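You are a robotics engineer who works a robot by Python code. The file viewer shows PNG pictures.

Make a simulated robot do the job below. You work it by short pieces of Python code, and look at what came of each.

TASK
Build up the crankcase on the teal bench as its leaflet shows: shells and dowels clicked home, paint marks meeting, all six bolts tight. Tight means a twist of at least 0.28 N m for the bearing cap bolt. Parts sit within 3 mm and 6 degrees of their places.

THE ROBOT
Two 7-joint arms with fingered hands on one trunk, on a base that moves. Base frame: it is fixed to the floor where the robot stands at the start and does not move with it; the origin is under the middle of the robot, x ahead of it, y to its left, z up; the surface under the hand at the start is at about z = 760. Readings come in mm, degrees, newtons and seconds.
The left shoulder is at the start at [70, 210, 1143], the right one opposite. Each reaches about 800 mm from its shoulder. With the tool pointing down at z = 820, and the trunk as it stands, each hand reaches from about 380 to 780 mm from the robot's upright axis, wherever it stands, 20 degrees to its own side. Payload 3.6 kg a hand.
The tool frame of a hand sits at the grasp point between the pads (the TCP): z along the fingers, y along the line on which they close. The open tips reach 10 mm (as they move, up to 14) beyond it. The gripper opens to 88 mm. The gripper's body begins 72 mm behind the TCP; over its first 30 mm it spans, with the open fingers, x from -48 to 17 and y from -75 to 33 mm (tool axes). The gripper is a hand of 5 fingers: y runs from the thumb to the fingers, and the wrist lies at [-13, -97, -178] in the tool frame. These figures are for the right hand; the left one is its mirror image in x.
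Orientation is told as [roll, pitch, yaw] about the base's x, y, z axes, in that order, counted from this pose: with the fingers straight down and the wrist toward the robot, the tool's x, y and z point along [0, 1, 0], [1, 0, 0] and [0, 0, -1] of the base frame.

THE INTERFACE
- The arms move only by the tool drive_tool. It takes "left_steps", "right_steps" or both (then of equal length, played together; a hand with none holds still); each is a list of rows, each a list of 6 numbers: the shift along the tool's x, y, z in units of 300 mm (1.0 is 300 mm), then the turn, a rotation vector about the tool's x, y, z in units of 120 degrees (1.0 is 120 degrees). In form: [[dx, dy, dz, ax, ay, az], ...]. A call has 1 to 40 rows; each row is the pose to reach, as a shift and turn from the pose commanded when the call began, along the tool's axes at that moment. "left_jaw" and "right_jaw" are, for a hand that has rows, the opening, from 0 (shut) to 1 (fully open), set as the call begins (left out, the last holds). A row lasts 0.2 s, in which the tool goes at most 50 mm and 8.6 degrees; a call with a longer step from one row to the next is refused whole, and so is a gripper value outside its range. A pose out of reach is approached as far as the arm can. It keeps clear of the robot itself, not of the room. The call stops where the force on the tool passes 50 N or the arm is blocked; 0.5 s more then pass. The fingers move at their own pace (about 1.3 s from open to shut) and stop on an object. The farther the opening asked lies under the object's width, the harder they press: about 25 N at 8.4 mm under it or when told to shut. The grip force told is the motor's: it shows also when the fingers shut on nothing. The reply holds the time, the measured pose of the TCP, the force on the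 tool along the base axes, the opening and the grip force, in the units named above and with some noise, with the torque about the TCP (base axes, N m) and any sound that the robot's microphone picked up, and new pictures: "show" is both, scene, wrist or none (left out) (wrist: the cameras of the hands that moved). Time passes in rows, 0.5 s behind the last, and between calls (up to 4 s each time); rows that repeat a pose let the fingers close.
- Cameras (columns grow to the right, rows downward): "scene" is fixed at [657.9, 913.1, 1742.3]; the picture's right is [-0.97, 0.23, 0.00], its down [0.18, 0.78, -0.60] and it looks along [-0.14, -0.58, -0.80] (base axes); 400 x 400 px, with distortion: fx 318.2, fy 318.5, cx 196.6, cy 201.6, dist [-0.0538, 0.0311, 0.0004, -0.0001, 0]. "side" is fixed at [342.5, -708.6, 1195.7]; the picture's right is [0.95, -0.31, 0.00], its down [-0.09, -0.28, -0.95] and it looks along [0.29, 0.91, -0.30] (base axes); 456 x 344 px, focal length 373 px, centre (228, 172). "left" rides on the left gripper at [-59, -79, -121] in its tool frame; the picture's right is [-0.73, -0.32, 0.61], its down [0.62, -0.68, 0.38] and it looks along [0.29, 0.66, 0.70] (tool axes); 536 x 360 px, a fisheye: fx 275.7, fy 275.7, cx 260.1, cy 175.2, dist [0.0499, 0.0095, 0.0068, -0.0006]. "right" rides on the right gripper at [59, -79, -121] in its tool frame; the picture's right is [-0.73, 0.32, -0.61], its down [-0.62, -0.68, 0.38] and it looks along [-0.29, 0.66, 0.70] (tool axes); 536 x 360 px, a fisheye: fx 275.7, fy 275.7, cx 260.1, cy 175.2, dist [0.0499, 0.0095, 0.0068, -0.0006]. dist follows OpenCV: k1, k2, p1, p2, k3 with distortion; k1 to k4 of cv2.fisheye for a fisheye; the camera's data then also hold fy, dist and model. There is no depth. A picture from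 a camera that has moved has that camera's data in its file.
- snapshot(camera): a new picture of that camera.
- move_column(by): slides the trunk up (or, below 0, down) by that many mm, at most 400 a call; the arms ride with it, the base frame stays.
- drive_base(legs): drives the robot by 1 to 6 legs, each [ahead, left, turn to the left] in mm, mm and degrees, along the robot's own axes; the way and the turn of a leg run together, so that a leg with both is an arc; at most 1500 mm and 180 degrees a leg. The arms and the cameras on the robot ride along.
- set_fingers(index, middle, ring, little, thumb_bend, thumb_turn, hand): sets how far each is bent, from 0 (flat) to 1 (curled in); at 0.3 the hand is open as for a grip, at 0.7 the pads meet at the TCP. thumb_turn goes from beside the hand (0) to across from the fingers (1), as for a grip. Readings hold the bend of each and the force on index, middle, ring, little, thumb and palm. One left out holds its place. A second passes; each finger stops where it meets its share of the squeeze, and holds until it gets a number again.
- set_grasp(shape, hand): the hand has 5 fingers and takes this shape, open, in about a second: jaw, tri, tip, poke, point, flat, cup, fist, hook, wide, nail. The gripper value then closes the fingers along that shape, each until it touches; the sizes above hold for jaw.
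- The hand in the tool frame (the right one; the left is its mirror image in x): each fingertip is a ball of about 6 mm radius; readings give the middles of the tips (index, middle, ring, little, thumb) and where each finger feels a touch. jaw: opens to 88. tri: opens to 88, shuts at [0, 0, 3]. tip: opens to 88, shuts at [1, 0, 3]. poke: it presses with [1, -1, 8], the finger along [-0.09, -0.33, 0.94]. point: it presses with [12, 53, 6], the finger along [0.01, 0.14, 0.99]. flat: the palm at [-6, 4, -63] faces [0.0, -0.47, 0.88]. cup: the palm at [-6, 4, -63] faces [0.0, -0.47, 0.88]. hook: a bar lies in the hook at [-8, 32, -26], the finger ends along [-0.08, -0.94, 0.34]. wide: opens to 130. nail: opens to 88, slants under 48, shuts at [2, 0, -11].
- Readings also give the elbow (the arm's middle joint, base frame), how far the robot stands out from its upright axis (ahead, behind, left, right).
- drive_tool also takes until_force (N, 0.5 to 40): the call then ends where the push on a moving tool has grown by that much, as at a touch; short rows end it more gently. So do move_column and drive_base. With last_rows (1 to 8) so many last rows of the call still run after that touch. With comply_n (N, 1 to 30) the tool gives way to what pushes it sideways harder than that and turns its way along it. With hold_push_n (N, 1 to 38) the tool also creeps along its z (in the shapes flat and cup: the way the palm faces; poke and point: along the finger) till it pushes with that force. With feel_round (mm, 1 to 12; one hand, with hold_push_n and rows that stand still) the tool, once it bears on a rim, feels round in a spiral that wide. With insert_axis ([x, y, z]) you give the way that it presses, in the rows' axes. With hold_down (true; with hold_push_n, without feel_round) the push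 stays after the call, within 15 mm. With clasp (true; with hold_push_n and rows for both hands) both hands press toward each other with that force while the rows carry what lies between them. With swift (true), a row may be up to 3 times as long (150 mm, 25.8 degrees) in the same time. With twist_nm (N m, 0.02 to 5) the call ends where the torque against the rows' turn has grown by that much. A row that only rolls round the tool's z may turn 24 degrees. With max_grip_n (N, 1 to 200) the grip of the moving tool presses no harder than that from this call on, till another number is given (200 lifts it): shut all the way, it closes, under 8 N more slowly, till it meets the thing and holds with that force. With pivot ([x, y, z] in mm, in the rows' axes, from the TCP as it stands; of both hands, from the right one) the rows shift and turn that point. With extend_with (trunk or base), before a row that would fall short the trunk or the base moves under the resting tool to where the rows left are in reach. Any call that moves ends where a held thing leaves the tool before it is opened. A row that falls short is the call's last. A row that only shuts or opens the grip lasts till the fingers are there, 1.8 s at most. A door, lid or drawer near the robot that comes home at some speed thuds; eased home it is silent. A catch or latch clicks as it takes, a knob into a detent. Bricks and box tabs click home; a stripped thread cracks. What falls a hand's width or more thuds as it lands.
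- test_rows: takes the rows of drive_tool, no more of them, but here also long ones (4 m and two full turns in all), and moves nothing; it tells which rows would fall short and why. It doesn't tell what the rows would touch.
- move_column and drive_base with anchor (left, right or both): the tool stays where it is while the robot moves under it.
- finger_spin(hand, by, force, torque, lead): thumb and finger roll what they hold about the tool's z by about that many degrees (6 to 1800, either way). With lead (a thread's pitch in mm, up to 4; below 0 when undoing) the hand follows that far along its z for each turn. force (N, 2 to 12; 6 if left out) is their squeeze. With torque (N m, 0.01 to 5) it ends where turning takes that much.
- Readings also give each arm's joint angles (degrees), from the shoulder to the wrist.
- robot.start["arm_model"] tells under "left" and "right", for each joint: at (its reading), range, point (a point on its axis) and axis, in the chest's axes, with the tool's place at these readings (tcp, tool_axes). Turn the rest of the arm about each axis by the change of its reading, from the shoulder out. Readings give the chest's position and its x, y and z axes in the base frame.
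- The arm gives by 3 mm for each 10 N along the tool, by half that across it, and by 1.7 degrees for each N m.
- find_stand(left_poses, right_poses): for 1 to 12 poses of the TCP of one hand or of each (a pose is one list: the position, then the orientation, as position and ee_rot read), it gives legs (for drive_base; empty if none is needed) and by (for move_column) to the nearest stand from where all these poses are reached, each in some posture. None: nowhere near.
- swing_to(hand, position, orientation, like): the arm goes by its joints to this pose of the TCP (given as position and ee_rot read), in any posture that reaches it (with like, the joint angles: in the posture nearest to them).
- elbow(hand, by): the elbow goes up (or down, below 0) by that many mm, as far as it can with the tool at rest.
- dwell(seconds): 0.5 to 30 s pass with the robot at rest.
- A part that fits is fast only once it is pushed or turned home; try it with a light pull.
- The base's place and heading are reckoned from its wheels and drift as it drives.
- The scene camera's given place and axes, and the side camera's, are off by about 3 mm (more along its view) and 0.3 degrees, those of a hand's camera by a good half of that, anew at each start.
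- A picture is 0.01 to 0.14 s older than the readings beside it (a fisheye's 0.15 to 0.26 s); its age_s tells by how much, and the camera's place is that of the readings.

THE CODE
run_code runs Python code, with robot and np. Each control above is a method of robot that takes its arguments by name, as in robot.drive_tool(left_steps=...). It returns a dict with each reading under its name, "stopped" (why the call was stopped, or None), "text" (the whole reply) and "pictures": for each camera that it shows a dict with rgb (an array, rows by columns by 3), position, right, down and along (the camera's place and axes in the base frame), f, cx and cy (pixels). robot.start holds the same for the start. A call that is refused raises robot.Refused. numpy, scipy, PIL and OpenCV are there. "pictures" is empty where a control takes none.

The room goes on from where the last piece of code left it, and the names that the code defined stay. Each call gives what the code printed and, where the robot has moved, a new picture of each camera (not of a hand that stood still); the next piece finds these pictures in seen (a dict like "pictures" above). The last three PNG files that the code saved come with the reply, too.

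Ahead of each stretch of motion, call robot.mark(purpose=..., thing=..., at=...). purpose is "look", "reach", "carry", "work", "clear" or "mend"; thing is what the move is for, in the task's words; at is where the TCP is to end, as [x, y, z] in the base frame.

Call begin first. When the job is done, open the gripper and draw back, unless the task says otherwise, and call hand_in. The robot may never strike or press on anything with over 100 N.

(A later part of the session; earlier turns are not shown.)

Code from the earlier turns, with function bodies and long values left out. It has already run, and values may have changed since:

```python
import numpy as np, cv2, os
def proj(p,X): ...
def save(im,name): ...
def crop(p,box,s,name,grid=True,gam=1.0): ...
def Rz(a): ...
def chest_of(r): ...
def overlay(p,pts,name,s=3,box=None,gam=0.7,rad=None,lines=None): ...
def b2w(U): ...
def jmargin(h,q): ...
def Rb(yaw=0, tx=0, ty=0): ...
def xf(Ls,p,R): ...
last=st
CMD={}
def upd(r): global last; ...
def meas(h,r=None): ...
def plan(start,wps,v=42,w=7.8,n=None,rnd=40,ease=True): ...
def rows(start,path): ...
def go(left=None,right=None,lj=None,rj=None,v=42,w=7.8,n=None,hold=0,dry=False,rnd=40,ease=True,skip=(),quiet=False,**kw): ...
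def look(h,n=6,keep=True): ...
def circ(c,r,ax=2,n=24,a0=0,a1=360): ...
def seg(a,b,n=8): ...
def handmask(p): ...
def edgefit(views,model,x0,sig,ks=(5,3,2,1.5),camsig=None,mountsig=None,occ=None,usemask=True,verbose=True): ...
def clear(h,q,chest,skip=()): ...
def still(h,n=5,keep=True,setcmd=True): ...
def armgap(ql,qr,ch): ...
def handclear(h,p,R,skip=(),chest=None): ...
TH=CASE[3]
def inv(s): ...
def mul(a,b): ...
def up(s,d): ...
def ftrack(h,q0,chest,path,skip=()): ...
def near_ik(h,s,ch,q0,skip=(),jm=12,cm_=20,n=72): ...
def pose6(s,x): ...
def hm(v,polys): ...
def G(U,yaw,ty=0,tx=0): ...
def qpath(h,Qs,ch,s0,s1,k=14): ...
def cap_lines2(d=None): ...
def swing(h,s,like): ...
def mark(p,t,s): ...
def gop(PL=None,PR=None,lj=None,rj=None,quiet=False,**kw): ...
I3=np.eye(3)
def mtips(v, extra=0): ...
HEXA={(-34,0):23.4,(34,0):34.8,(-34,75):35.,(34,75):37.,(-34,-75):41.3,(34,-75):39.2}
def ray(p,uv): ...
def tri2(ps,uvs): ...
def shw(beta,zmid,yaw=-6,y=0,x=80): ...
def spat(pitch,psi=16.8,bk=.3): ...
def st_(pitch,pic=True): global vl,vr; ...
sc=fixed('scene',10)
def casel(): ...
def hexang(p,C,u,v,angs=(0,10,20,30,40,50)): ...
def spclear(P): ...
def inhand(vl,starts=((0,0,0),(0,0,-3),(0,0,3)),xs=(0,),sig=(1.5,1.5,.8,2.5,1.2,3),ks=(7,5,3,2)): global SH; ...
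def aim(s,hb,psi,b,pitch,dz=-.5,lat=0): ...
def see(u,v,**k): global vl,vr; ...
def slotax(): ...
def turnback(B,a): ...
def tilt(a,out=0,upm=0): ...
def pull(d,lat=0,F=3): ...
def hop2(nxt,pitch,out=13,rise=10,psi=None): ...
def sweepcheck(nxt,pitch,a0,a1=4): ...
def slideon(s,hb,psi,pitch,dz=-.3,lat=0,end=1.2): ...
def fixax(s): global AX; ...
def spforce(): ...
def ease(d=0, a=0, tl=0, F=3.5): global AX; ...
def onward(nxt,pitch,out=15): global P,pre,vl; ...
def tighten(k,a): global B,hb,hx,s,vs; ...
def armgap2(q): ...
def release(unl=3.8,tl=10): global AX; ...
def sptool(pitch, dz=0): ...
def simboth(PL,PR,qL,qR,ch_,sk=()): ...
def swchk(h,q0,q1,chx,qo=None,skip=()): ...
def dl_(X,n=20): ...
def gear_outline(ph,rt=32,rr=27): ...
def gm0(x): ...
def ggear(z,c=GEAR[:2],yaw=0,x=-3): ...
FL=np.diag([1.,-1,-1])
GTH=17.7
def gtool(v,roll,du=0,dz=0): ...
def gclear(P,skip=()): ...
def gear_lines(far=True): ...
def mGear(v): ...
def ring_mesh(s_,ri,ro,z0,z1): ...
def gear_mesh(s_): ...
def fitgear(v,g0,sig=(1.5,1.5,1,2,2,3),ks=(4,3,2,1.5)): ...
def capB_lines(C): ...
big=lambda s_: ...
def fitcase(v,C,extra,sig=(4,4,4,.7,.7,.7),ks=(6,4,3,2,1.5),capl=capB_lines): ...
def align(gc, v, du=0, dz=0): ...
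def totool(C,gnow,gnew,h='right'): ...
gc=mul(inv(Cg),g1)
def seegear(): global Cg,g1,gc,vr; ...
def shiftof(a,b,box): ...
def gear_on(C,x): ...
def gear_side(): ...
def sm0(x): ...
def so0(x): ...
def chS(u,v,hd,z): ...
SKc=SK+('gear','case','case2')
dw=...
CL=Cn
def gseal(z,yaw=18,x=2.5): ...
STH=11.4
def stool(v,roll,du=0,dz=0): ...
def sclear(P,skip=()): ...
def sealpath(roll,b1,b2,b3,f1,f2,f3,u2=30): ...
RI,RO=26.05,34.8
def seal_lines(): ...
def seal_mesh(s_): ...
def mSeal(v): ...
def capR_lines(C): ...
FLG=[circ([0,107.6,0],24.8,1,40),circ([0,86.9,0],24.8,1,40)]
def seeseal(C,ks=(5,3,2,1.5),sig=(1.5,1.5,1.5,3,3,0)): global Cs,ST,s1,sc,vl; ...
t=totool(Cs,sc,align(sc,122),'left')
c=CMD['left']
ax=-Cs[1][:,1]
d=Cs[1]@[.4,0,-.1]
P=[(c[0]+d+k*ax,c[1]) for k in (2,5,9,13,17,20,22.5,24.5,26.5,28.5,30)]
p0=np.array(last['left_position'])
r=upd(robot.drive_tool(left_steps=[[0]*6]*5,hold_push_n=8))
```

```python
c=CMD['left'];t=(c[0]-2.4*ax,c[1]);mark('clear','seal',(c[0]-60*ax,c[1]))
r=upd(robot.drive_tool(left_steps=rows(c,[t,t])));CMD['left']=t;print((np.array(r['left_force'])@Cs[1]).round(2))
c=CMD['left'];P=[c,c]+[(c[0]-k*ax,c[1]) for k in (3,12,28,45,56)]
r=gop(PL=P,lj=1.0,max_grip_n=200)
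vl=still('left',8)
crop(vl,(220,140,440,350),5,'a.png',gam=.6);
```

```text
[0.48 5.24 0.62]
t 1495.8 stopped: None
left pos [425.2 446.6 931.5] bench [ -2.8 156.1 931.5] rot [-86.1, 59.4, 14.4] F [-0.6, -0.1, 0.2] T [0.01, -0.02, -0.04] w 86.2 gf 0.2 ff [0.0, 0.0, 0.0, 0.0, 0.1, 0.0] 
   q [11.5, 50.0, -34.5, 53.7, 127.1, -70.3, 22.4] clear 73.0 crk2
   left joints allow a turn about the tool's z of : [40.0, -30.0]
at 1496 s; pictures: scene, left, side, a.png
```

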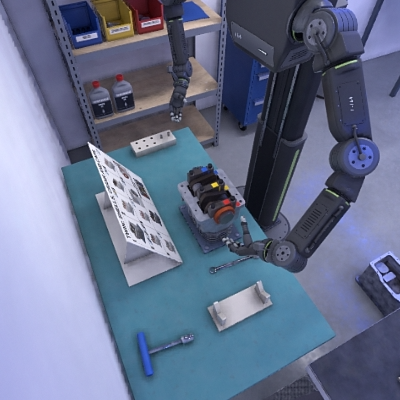

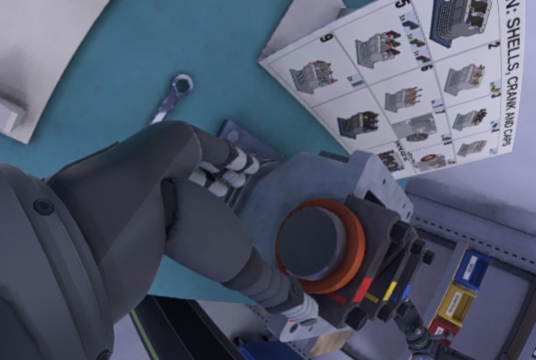

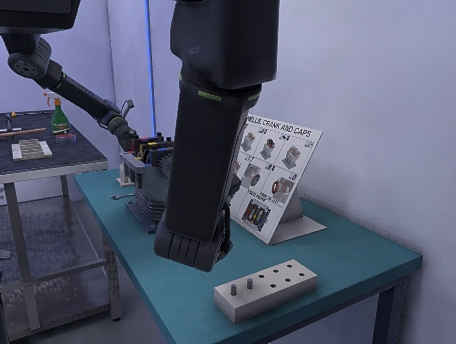

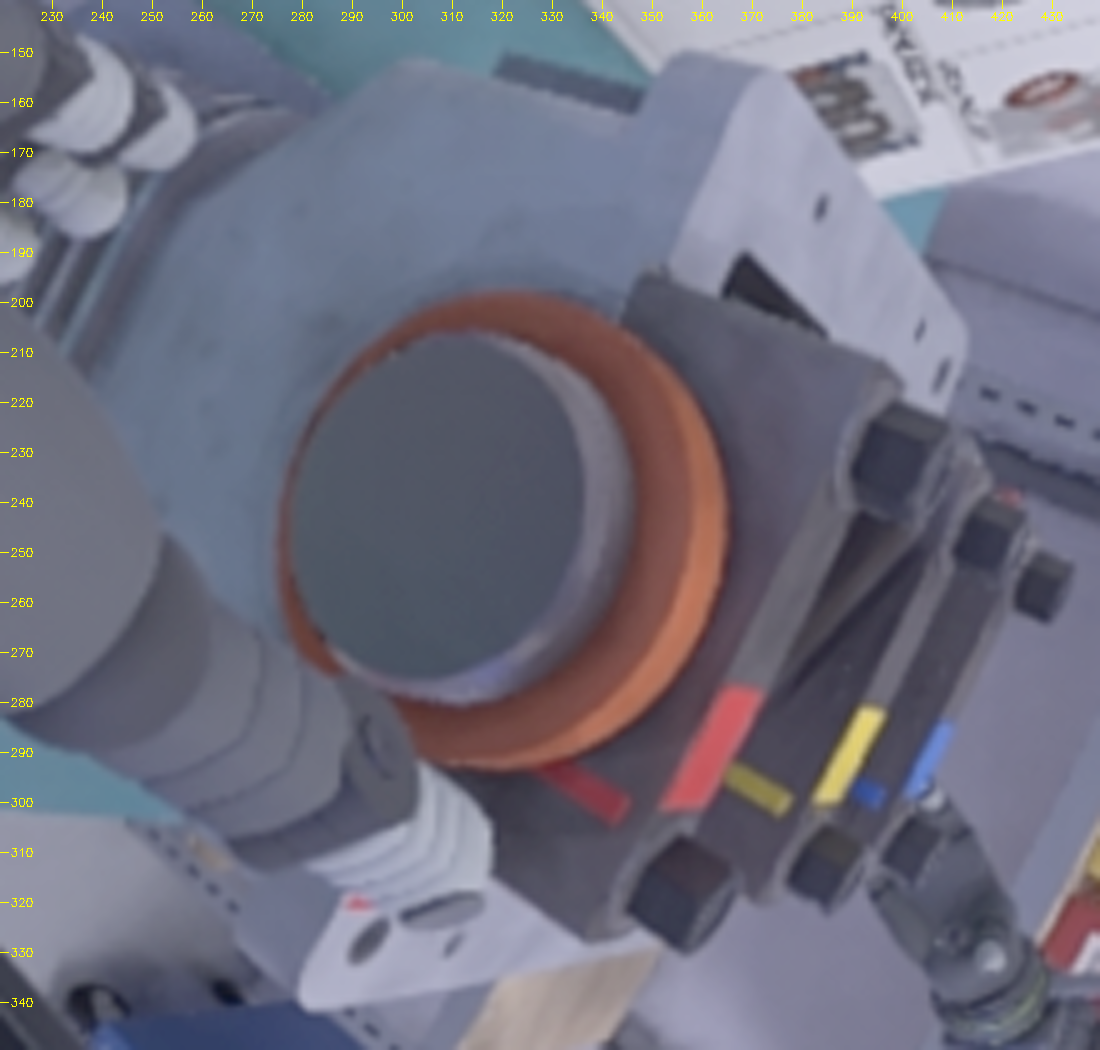

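```python
hm(vl,[[(0,100),(200,112),(245,143),(262,165),(250,190),(228,205),(255,250),(300,282),(322,305),(322,328),(280,322),(215,300),(150,360),(0,360)]])
s0=mul(Cs,align(sc,97.3,0,-1));Cs=fitcase(vl,(Cs[0],Rz(TH+.2)),[ring_mesh(s0,RI-.8,RO+.8,0,STH)],ks=(5,3,2,1.5),sig=(3,3,3,.5,.5,.5),capl=lambda C:capR_lines(C)+xf(FLG[:1],*C))
s0=mul(Cs,align(sc,97.3,0,-1));flm=ring_mesh(s0,0,25,-10.3,0)
x,_,_=edgefit([vl],lambda x:xf([circ([0,0,z],RO,2,40) for z in (0,STH)],*pose6(s0,x)),np.zeros(6),[.7,.7,2,2,2,0],ks=(3,2,1.5),occ=lambda x:np.concatenate([seal_mesh(pose6(s0,x)),flm]))
sf=mul(inv(Cs),pose6(s0,x));print('seal',sf[0].round(1),sf[1][:,2].round(3))
vr=still('right',8)
crop(vr,(240,0,420,150),6,'a.png',gam=.8)
```

```text
fit [-0.15  1.89  0.23  0.71 -0.41  0.27] sd [0.21 0.49 0.24 0.11 0.14 0.15] [(216, 0.33)]
fit [-0.2   0.6  -0.32  1.38 -1.07  0.  ] sd [0.23 0.31 0.73 0.76 0.82 0.  ] [(51, 0.18)]
seal [ 0.5 97.6 -1.4] [ 0.004 -1.     0.03 ]
at 1496 s; pictures: a.png
```

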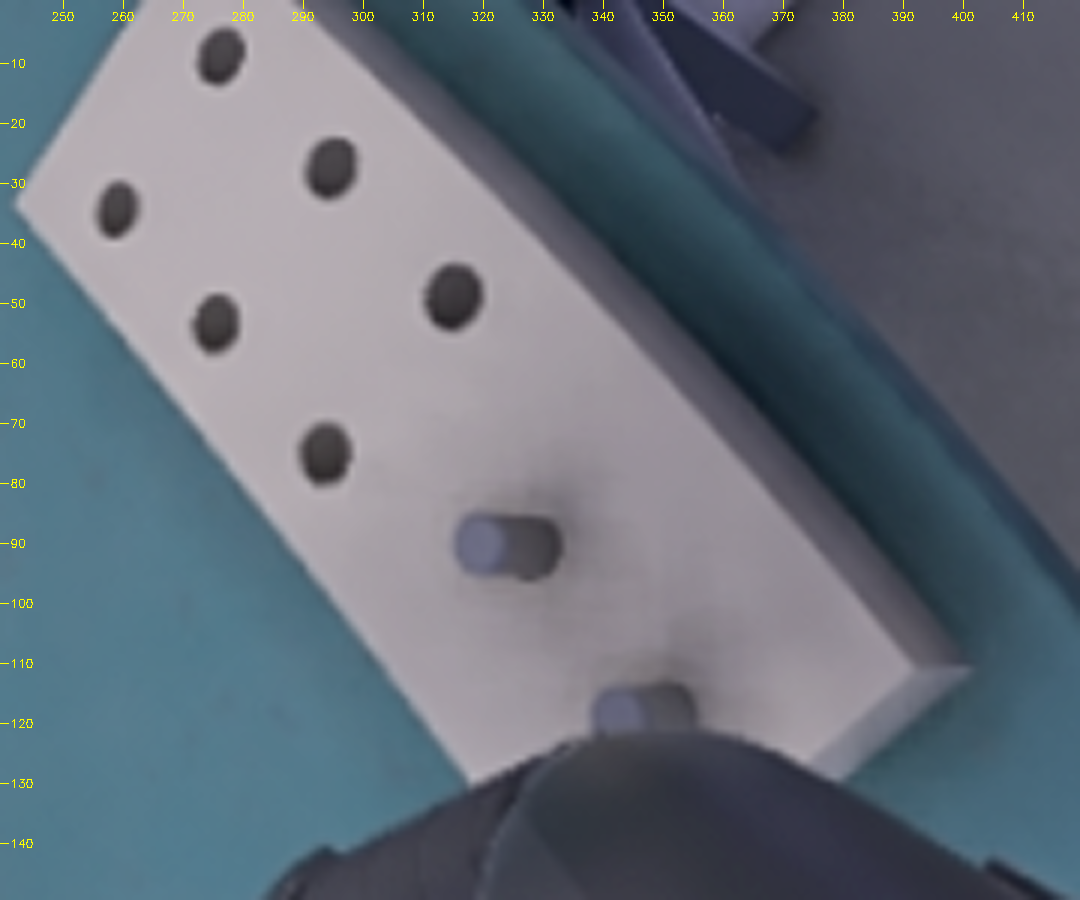

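```python
DR=5.0
def dowel_lines(s_,cam,L,r=None,bottom=True):
    # s_: top centre, z down the dowel
    r=DR if r is None else r
    d=s_[1].T@(cam-s_[0]);a=np.arctan2(d[1],d[0]);b=np.arccos(min(1,r/np.hypot(d[0],d[1])))
    Ls=[circ([0,0,0],r-.35,2,20)]+[seg([r*np.cos(a+k*b),r*np.sin(a+k*b),1],[r*np.cos(a+k*b),r*np.sin(a+k*b),L-.7],10) for k in (-1,1)]
    if bottom: Ls+=[circ([0,0,L],r,2,10,np.degrees(a)-80,np.degrees(a)+80)]
    return xf(Ls,*s_)
vr['mask']=handmask(vr);hm(vr,[[(280,150),(300,136),(335,121),(360,120),(400,135),(536,130),(536,360),(200,360)]])
DW=[]
for u,v in ((-4.3,-469.4),(-39.5,-470.3)):
    f=lambda x:(b2w(x[:3]),FL)
    x,_,_=edgefit([vr],lambda x:dowel_lines(f(x),vr['position'],x[2]-793,x[3]),[u-2,v+1,809,5],[4,4,2,.3],ks=(6,4,3,2,1.5));DW.append(x)
save(overlay(vr,None,None,10,(300,70,380,135),gam=.8,lines=sum([dowel_lines(f(x),vr['position'],x[2]-793,x[3]) for x in DW],[])),'a.png')
ch=chest_of(last);qR=np.array(last['right_joint angles'])
for yaw in (10,30,50,70):
    t=G([DW[1][0],DW[1][1],860],yaw);qT=near_ik('right',t,ch,np.array([-10,45,-25,100,60,-55,-20.]));print(yaw,qT.round(),jmargin('right',qT).round())
```

```text
fit [  -4.58 -465.51  810.69    4.96] sd [0.31 0.32 0.85 0.14] [(50, 0.19)]
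fit [ -39.51 -466.76  810.69    4.97] sd [0.34 0.45 1.18 0.27] [(27, 0.17)]
10 [-39.  33.  -5. 112.   7. -33.  25.] 27.0
30 [-37.  38.  -5. 108.  37. -29. -12.] 29.0
50 [-33.  48. -11. 104.  64. -29. -44.] 33.0
70 [-26.  49. -12.  99.  80. -42. -72.] 39.0
at 1496 s; pictures: a.png
```

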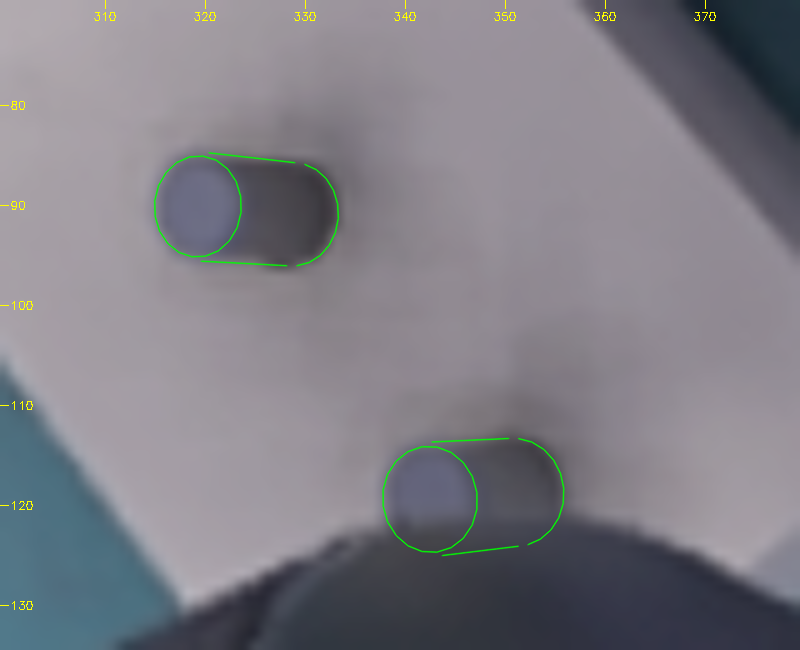

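```python
def gdow(c,z,yaw=50,dy=.7,dx=0):
    R=Rb(yaw);return (b2w([c[0],c[1],z])-R@[dx,-dy,2.8],R)
t=gdow(DW[0],850,50);qT=near_ik('right',t,ch,np.array([-20,52,-25,100,62,-35,-30.]));print(qT.round())
swchk('right',qR,qT,ch,np.array(last['left_joint angles']))
Wq=qpath('right',[qR,qT],ch,CMD['right'],t,12);Pg=plan(CMD['right'],Wq,rnd=5);a=ftrack('right',qR,ch,Pg);print({k:v for k,v in a.items() if k!='Q'})
print(robot.test_rows(right_steps=rows(CMD['right'],Pg))['text'][:200])
```

```text
[-21.  51. -21.  98.  67. -27. -42.]
[ -87. -437.  934.] off line 0 93 block 487
[ -77. -421.  921.] off line 20 80 block 486
[ -68. -407.  909.] off line 37 73 block 484
[ -58. -396.  898.] off line 51 69 block 483
[ -49. -389.  888.] off line 62 67 block 481
[ -40. -385.  879.] off line 68 66 block 480
[ -31. -386.  871.] off line 71 67 block 478
[ -23. -390.  864.] off line 69 69 block 477
[ -16. -398.  859.] off line 63 72 block 475
[ -10. -410.  856.] off line 53 74 block 474
[  -6. -426.  853.] off line 39 77 block 473
[  -4. -444.  853.] off line 21 80 block 472
[  -3. -466.  853.] off line 0 83 block 470
{'q': array([  41.,   68., -109.,   98.,  126.,    9.,  -69.]), 'jm': 38, 'c': 159, 'hc': 66, 'err': np.float64(0.7), 'n': 19}
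every row is in reach
right fingertips at the last pose, as now bent (base frame): [[575.0, -116.0, 850.0], [587.0, -122.0, 850.0], [600.0, -129.0, 854.0], [610.0, -137.0, 869.0], [535.0, -203.0, 851.
at 1496 s; pictures: scene, side
```

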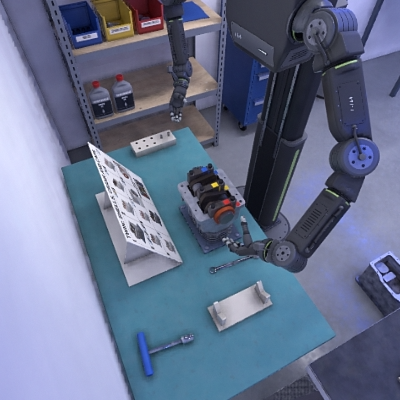

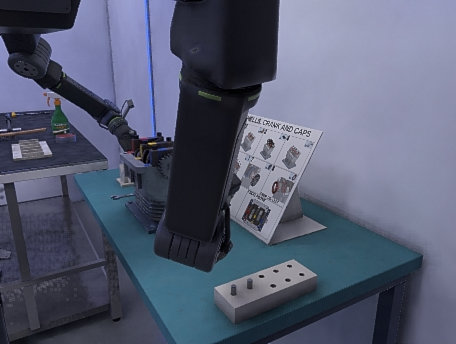

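```python
mark('reach','dowel',gdow(DW[0],805,50))
upd(robot.set_grasp(shape='tip',hand='right'))
swing('right',t,qT)
vr=still('right',8);mtips(vr)
f=lambda x:(b2w(x[:3]),FL)
for i in (0,1):
    DW[i],_,_=edgefit([vr],lambda x:dowel_lines(f(x),vr['position'],x[2]-793,x[3]),DW[i],[3,3,1,.2],ks=(6,4,3,2,1.5))
save(overlay(vr,None,None,4,(120,150,360,360),gam=.8,lines=sum([dowel_lines(f(x),vr['position'],x[2]-793,x[3]) for x in DW],[])),'a.png')
```

```text
t 1501.2 stopped: None
right pos [ 557.2 -160.8  851.7] bench [  -4.2 -465.4  851.7] rot [0.0, 0.2, 62.4] F [-0.1, -0.5, 1.1] T [-0.03, -0.01, 0.02] w 80.4 gf 0.0 ff [0.0, 0.0, 0.0, 0.1, 0.1, 0.0] 
   q [-21.3, 52.0, -21.7, 98.4, 67.1, -26.1, -40.5] clear 83.0 block
fit [  -4.65 -467.85  810.72    5.03] sd [0.28 0.14 0.61 0.11] [(50, 0.18)]
fit [ -39.58 -469.18  810.7     5.16] sd [0.23 0.14 0.7  0.1 ] [(50, 0.2)]
at 1508 s; pictures: scene, right, side, a.png
```

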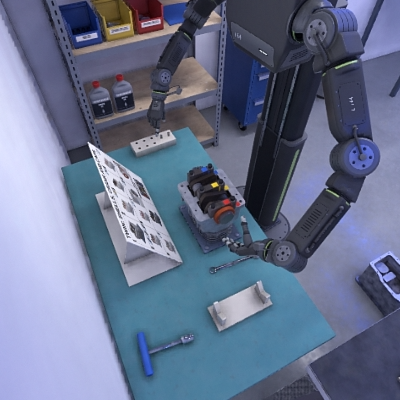

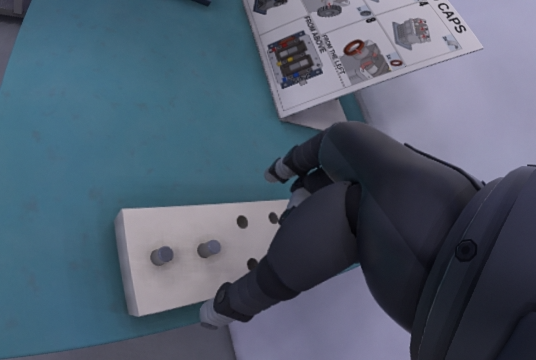

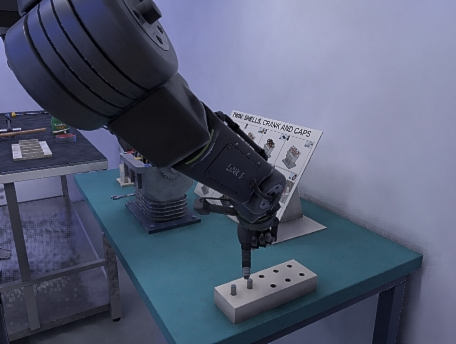

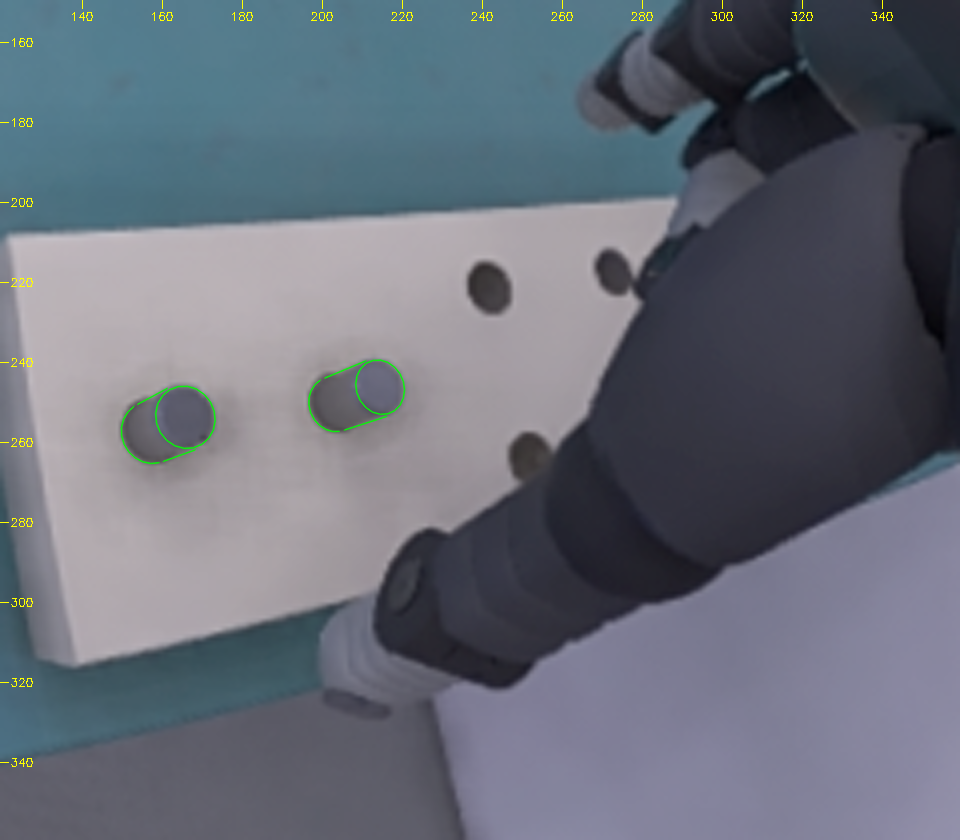

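```python
g=gdow(DW[0],806.5,50)
P=plan(CMD['right'],[g],v=12,ease=True)
r=gop(PR=P,rj=.27,max_grip_n=200)
vr=still('right',8);mtips(vr)
x,_,_=edgefit([vr],lambda x:dowel_lines(f(x),vr['position'],x[2]-793,x[3]),DW[0],[2,2,.7,.1],ks=(5,3,2,1.5))
tt=mul(inv(vr['tool']),f(x))[0];print('top in tool',tt.round(2),last['right_fingertips'])
save(overlay(vr,None,None,8,(200,180,310,280),gam=.6,lines=dowel_lines(f(x),vr['position'],x[2]-793,x[3])),'a.png')
```

```text
t 1511.5 stopped: None
right pos [ 557.5 -162.   809.4] bench [  -4.2 -466.7  809.4] rot [0.0, 0.1, 62.4] F [0.6, -0.3, 0.8] T [-0.02, -0.02, 0.03] w 19.2 gf 0.1 ff [0.0, 0.0, 0.0, 0.0, 0.1, 0.0] 
   q [-16.3, 47.6, -26.8, 87.7, 76.1, -23.1, -53.4] clear 40.0 block
   right joints allow a turn about the tool's z of : [60.0, -230.0]
fit [  -4.24 -467.51  810.26    5.05] sd [0.29 0.12 0.42 0.07] [(49, 0.22)]
top in tool [-0.11 -0.61 -0.78] [[-0.3, 17.7, 3.1], [-7.1, -2.9, -39.8], [-20.7, -6.4, -46.2], [-30.4, -6.5, -51.8], [-0.3, -18.0, 2.4]]
at 1512 s; pictures: scene, right, side, a.png
```

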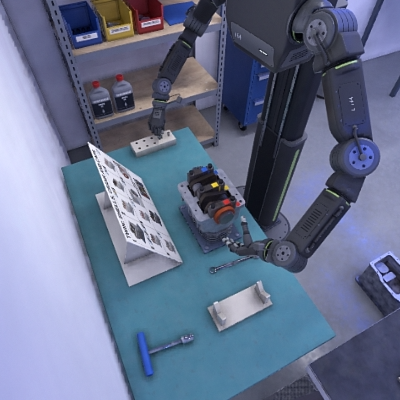

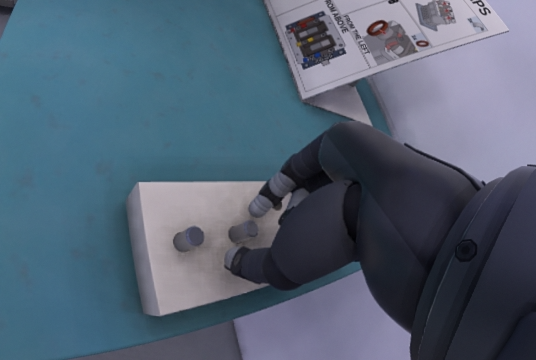

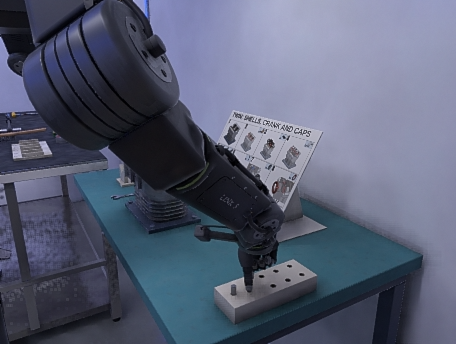

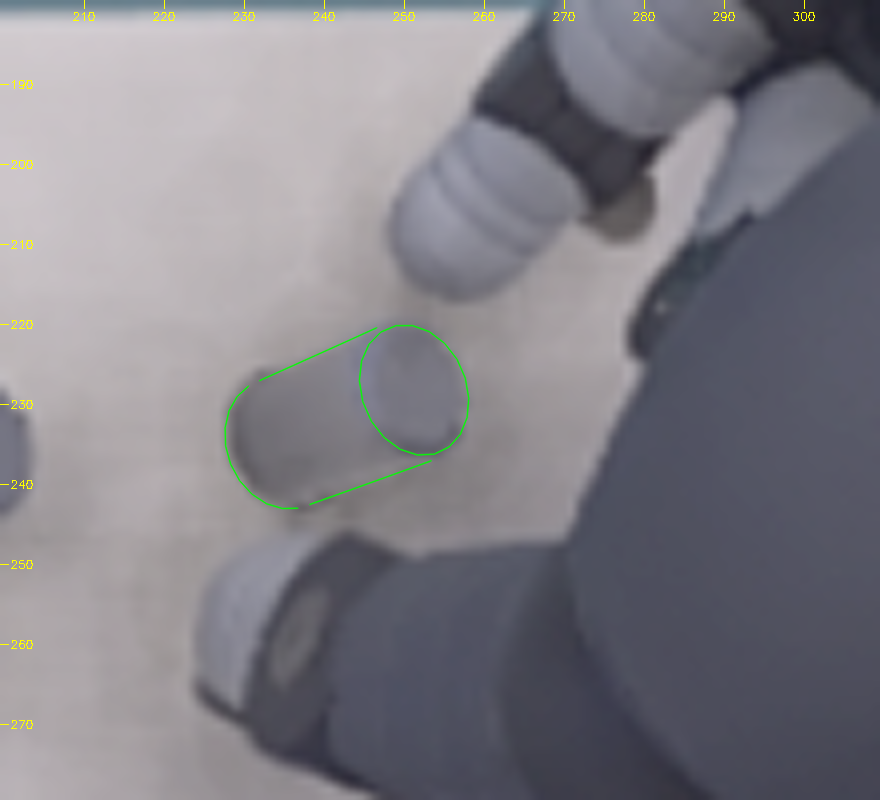

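```python
c=CMD['right'];g=(c[0]+c[1]@[tt[0]-.5,tt[1]+1.2,.8],c[1])
r=gop(PR=[g]*4,rj=0,max_grip_n=10);ff=r['right_finger forces'];print(r['right_fingertips'])
assert ff[0]>4 and ff[4]>4
mark('carry','dowel',up(g,40))
r=gop(PR=[up(g,k) for k in (5,13,22,32,40)],until_force=5)
vr=still('right',8);mtips(vr)
crop(vr,(200,180,310,280),8,'a.png',gam=.6);
```

```text
t 1513.5 stopped: None
right pos [ 557.2 -161.4  808.8] bench [  -4.3 -466.   808.8] rot [0.0, 0.2, 62.4] F [0.4, -0.2, 0.1] T [-0.03, 0.01, 0.03] w 6.6 gf 9.6 ff [8.8, 0.0, 0.0, 0.0, 8.4, 0.0] 
   q [-16.1, 47.5, -26.9, 87.5, 76.1, -23.1, -53.6] clear 40.0 block
   left_mean force : [-0.36, 0.01, -0.02]
   right_mean force : [0.14, 0.21, 0.03]
   right_touch : [[1.9, 5.5, 3.2], None, None, None, [-0.6, -4.3, 2.8]]
   right joints allow a turn about the tool's z of : [60.0, -230.0]
[[2.0, 8.9, 2.3], [-7.1, -3.5, -44.4], [-21.4, -6.1, -49.9], [-30.4, -6.7, -54.8], [0.3, -8.0, 2.6]]
t 1515.6 stopped: None
right pos [ 556.6 -162.   848.2] bench [  -5.  -466.5  848.2] rot [0.0, 0.2, 62.4] F [0.1, -0.3, -0.3] T [0.03, 0.04, 0.02] w 6.1 gf 10.3 ff [8.8, 0.1, 0.0, 0.0, 8.8, 0.1] 
   q [-20.8, 52.3, -22.8, 97.4, 68.2, -25.1, -41.5] clear 79.0 block
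   right_touch : [[1.4, 5.0, 2.6], None, None, None, [1.5, -4.4, 1.9]]
   right joints allow a turn about the tool's z of : [70.0, -230.0]
at 1516 s; pictures: scene, right, side, a.png
```

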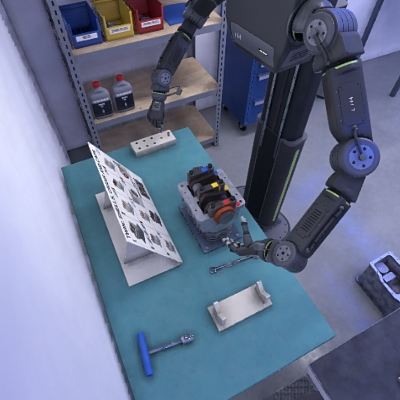

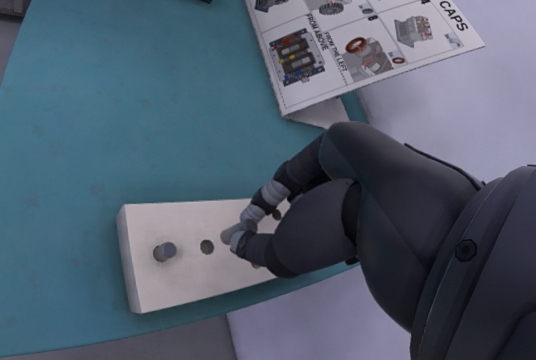

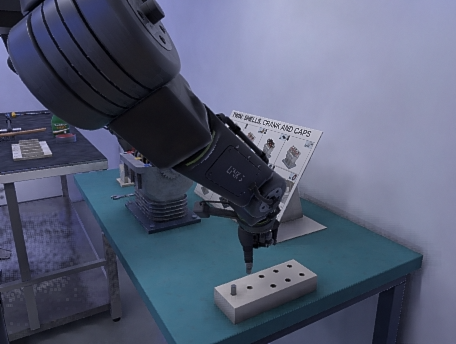

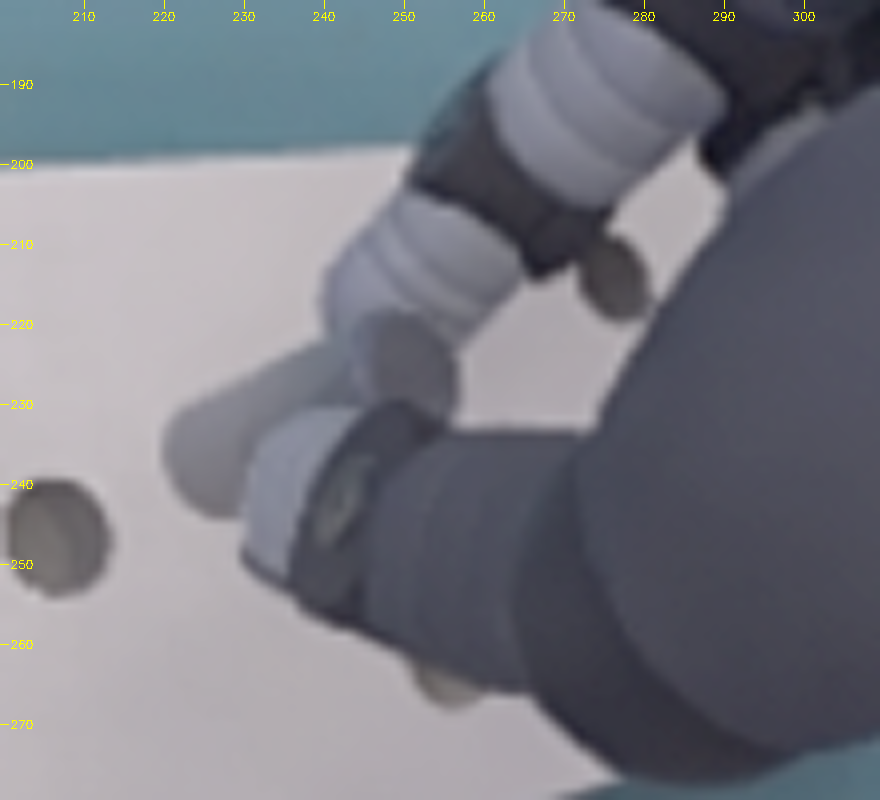

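```python
DT=(np.array([.7,-.3,-1.6]),np.eye(3));DL=28.
def fitdow(v,DT,L,sig=(.8,.8,.8,2,2,0,4),ks=(5,3,2,1.5)):
    s0=mul(v['tool'],DT);g_=lambda x:pose6(s0,x[:6])
    x,_,_=edgefit([v],lambda x:dowel_lines(g_(x),v['position'],L+x[6]),np.zeros(7),sig,ks=ks)
    return mul(inv(v['tool']),g_(x)),L+x[6]
mtips(vr,-1);cv2.circle(vr['mask'],(251,225),8,0,-1)
DT1,DL1=fitdow(vr,DT,DL);print(DT1[0].round(2),DT1[1][:,2].round(3),DL1)
sd=look('side',8)
s_=mul(vr['tool'],DT1)
save(np.hstack([overlay(vr,None,None,8,(205,200,275,260),gam=.6,lines=dowel_lines(s_,vr['position'],DL1)),overlay(sd,None,None,16,(232,250,267,280),gam=.6,lines=dowel_lines(s_,sd['position'],DL1)),crop(sd,(232,250,267,280),16,None,gam=.6)]),'a.png')
ch=chest_of(last);qR=np.array(last['right_joint angles']);c=CMD['right']
CR=(CL[0]+[-.9,1.3,-1.5],CL[1])
def overh(u,v,h,yaw,C=None):
    C=CR if C is None else C;R=Rb(yaw);tip=DT1[0]+DL1*DT1[1][:,2];return (C[0]+C[1]@[u,v,4+h]-R@tip,R)
for yaw in (60,70,80):
    hv=overh(71,-70,7,yaw);W=[(b2w([15,-400,930]),Rb(55)),(b2w([75,-170,1010]),Rb(yaw)),up(hv,18),hv]
    Pg=plan(c,W,rnd=40);a=ftrack('right',qR,ch,Pg);print(yaw,{k:v for k,v in a.items() if k!='Q'},round(min(armgap(np.array(last['left_joint angles']),q,ch) for q in a['Q'])))
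    b=ftrack('right',a['Q'][-1],ch,plan(hv,[up(hv,-25)]),SKc);print('   ',b['q'],b['jm'],clear('right',b['q'],ch,('case','case2')))
```

```text
fit [ 0.34 -0.14  0.26 -0.16 -0.96  0.   -1.74] sd [0.34 0.45 0.61 1.5  1.13 0.   1.23] [(36, 0.14)]
[ 1.04 -0.44 -1.34] [-0.017  0.003  1.   ] 26.261681311858148
60 {'q': array([ 18.,   2., -47.,  91.,  18., -65.,  -5.]), 'jm': 9, 'c': 75, 'hc': 11, 'err': np.float64(0.3), 'n': 13} 237
    [ 18.   2. -47.  87.  18. -60.  -7.] 19 (np.float64(7.1254881179870715), 'capB')
70 {'q': array([ 22.,   4., -48.,  89.,  28., -64., -15.]), 'jm': 10, 'c': 81, 'hc': 14, 'err': np.float64(0.3), 'n': 13} 233
    [ 21.   4. -49.  84.  29. -60. -17.] 19 (np.float64(1.8133596211547491), 'capB')
80 {'q': array([ 26.,   5., -50.,  86.,  38., -65., -26.]), 'jm': 10, 'c': 85, 'hc': 17, 'err': np.float64(0.3), 'n': 13} 230
    [ 25.   5. -50.  81.  38. -61. -28.] 19 (np.float64(14.946577915766476), 'capB')
at 1516 s; pictures: a.png
```

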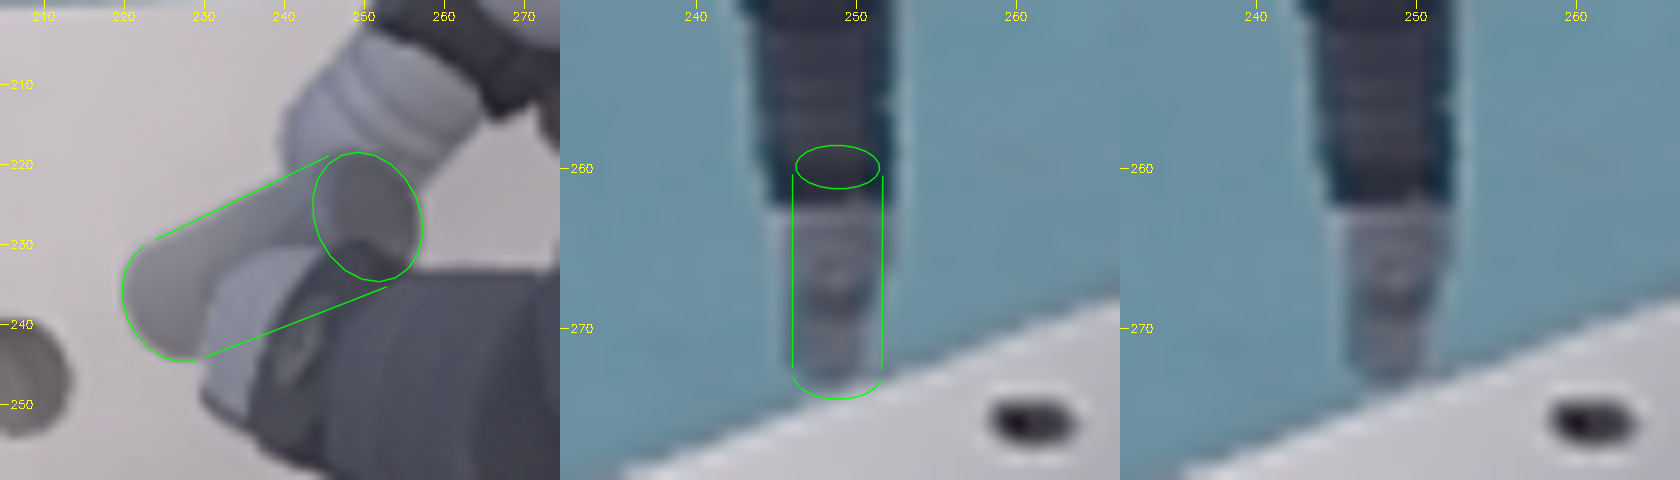

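```python
DT,DL=DT1,DL1
for yaw in (75,85,95): print(yaw,handclear('right',*overh(71,-70,-18,yaw),('case','case2'),ch),handclear('right',*overh(-71,70,-18,yaw),('case','case2'),ch))
hv=overh(71,-70,7,85);W=[(b2w([15,-400,935]),Rb(58)),(b2w([80,-175,1010]),Rb(82)),up(hv,22),hv]
Pg=plan(c,W,rnd=40);a=ftrack('right',qR,ch,Pg);print({k:v for k,v in a.items() if k!='Q'})
tx=robot.test_rows(right_steps=rows(c,Pg))['text'];assert tx.startswith('every'),tx
mark('carry','dowel',hv);r=gop(PR=Pg)
vr=still('right',8);vl=still('left',8)
crop(vr,(60,100,330,360),4,'a.png',gam=.7);
```

```text
75 (np.float64(7.133363099715179), 'capB') (np.float64(-1.378915527557682), 'capR')
85 (np.float64(11.330821586487197), 'capB') (np.float64(1.6835112177692082), 'heads')
95 (np.float64(8.271311950298191), 'crk') (np.float64(3.926464191874519), 'heads')
{'q': array([ 28.,   6., -51.,  84.,  43., -65., -31.]), 'jm': 10, 'c': 88, 'hc': 19, 'err': np.float64(0.3), 'n': 13}
t 1519.4 stopped: None
right pos [541.7 246.4 965.8] bench [ 68.  -64.4 965.8] rot [-0.6, 0.1, 97.5] F [0.8, 0.3, 0.9] T [-0.01, 0.0, 0.01] w 6.6 gf 10.4 ff [9.3, 0.1, 0.0, 0.0, 9.4, 0.0] 
   q [31.2, 9.0, -57.4, 85.4, 45.6, -61.6, -26.2] clear 20.0 heads
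   right_touch : [[1.1, 5.4, 3.2], None, None, None, [1.2, -4.6, 2.3]]
   right joints allow a turn about the tool's z of : [70.0, -80.0]
at 1520 s; pictures: scene, right, side, a.png
```

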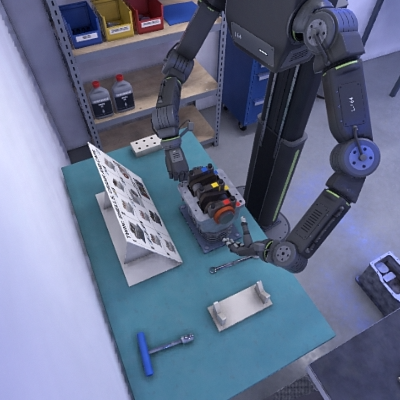

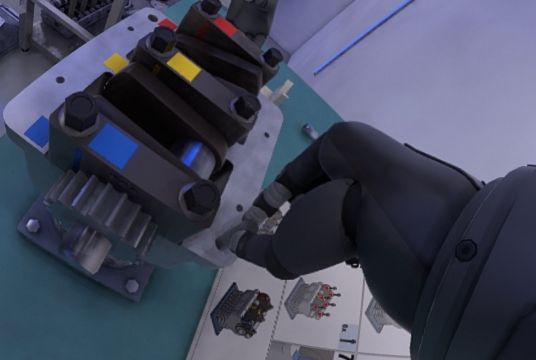

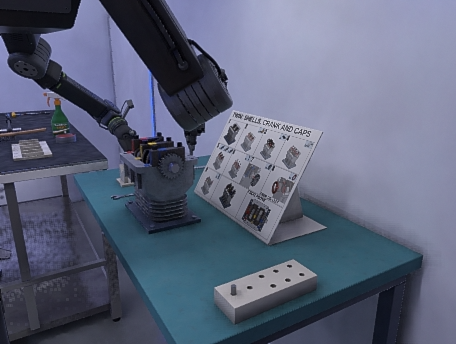

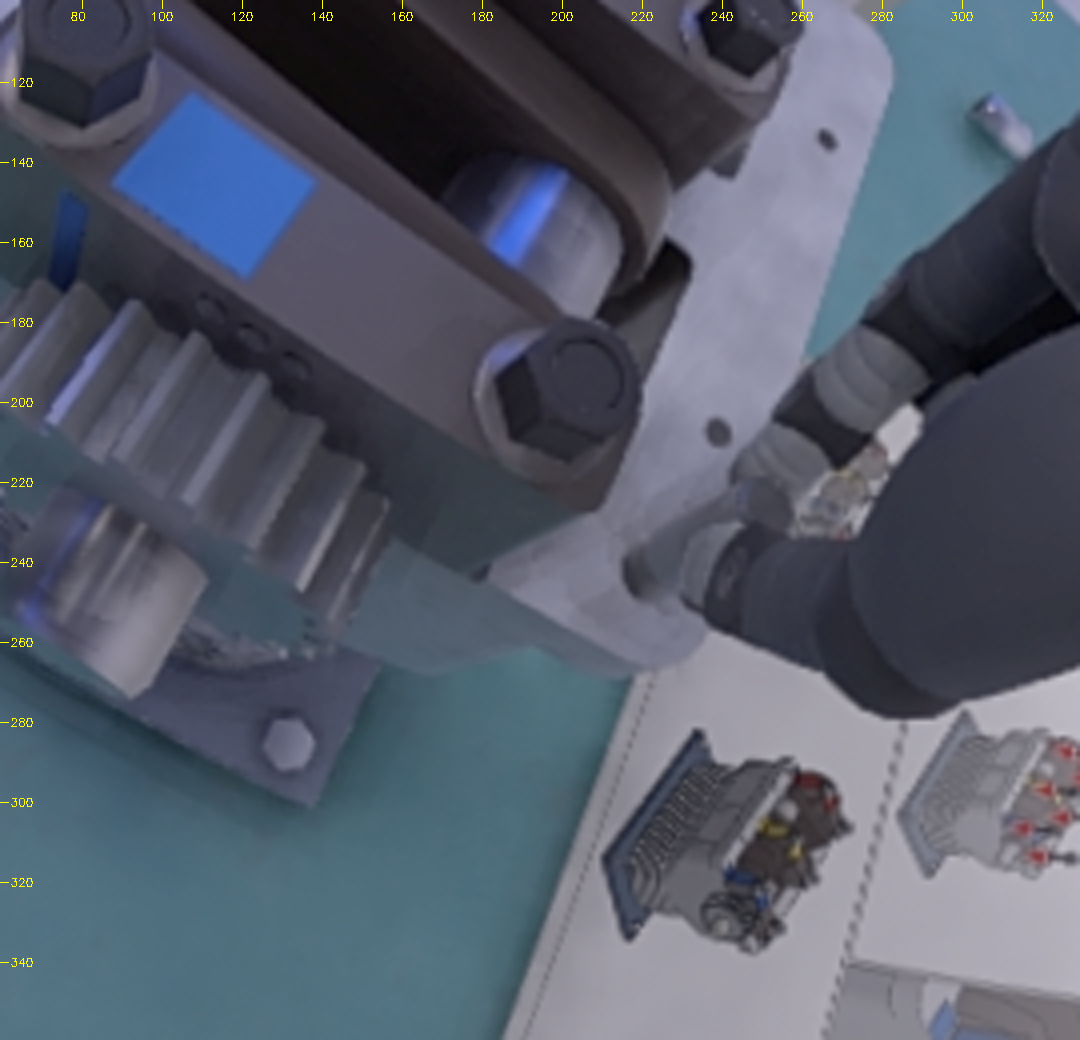

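```python
def allcaps(C): return capB_lines(C)+capR_lines(C)+xf(xf(cap_lines2(),np.array([0,0,.5]),I3),*C)
def headsocc(C): return np.concatenate([ring_mesh(mul(C,(np.array([u,v,51.5]),FL)),0,10,0,12) for u,v in HEXA])
def gearocc(C): return ring_mesh(mul(C,align(gc,-105)),0,34,0,GTH)
def dmask(v,s_,L,w=8):
    a,b=proj(v,np.array([s_[0],s_[0]+L*s_[1][:,2]]));m=v['mask'].copy();cv2.line(m,tuple(a.round().astype(int)),tuple(b.round().astype(int)),1,int(2*w*v['f']/np.linalg.norm(s_[0]-v['position'])*.75));return m
def seedow(u,v,pic=True):
    global CR,DT,Cl2,dw
    mtips(vr,-1);m0=vr['mask'].copy();s_=mul(vr['tool'],DT);vr['mask']=dmask(vr,s_,DL)
    CR=fitcase(vr,(CR[0],Rz(TH+.2)),[headsocc(CR),gearocc(CR)],sig=(3,3,3,.5,.5,.5),ks=(6,4,3,2,1.5),capl=allcaps)
    vr['mask']=m0;uv=proj(vr,s_[0][None])[0];cv2.circle(vr['mask'],(int(uv[0]),int(uv[1])-2),8,0,-1)
    DT,_=fitdow(vr,DT,DL,sig=(.5,.5,.5,1.5,1.5,0,0),ks=(3,2,1.5));dw=mul(inv(CR),mul(vr['tool'],DT));tip=dw[0]+DL*dw[1][:,2]
    print('top',dw[0].round(2),'tip',(tip-[u,v,4]).round(2),'axis',dw[1][:,2].round(3))
    if pic:
        s_=mul(vr['tool'],DT);hl=xf([circ([u,v,4],5.1,2,24)],*CR);bx=(200,200,275,265)
        uv=proj(vl,mul(Cs,dw)[0][None])[0].round().astype(int);bl=(uv[0]-22,uv[1]-15,uv[0]+15,uv[1]+17)
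        A=[overlay(vr,None,None,8,bx,gam=.55,lines=dowel_lines(s_,vr['position'],DL)+hl),crop(vr,bx,8,None,gam=.55)]
        Bv=[overlay(vl,None,None,16,bl,gam=.55,lines=dowel_lines(mul(Cs,dw),vl['position'],DL)+xf([circ([u,v,4],5.1,2,24)],*Cs)),crop(vl,bl,16,None,gam=.55)]
        save(np.vstack([np.hstack([np.pad(k,((0,520-k.shape[0]),(0,600-k.shape[1]),(0,0))) for k in R_]) for R_ in (A,Bv)]),'a.png')
    return tip-[u,v,4]
e=seedow(71,-70)
def gear_on(C,x): return mul(mul(C,align(gc,-105)),(np.array([0,0,x[0]]),Rz(x[1])))
save(overlay(vr,None,None,6,(40,150,200,300),gam=.6,lines=xf([circ([0,v_,0],32.4,1,40,20,160) for v_ in (-87.3,-105)]+[circ([0,-123.5,0],11.8,1,40,0,180)],*CR)+capB_lines(CR)),'b.png')
```

```text
fit [ 0.44 -1.46  2.58 -0.12 -0.51  0.29] sd [0.07 0.15 0.14 0.08 0.1  0.06] [(359, 0.27)]
fit [-0.3  -0.19 -0.02  0.82 -1.83  0.    0.  ] sd [0.26 0.31 0.41 0.85 0.73 0.   0.  ] [(32, 0.25)]
top [ 69.81 -68.46  36.3 ] tip [0.05 1.12 6.07] axis [ 0.047 -0.016 -0.999]
at 1520 s; pictures: a.png, b.png
```

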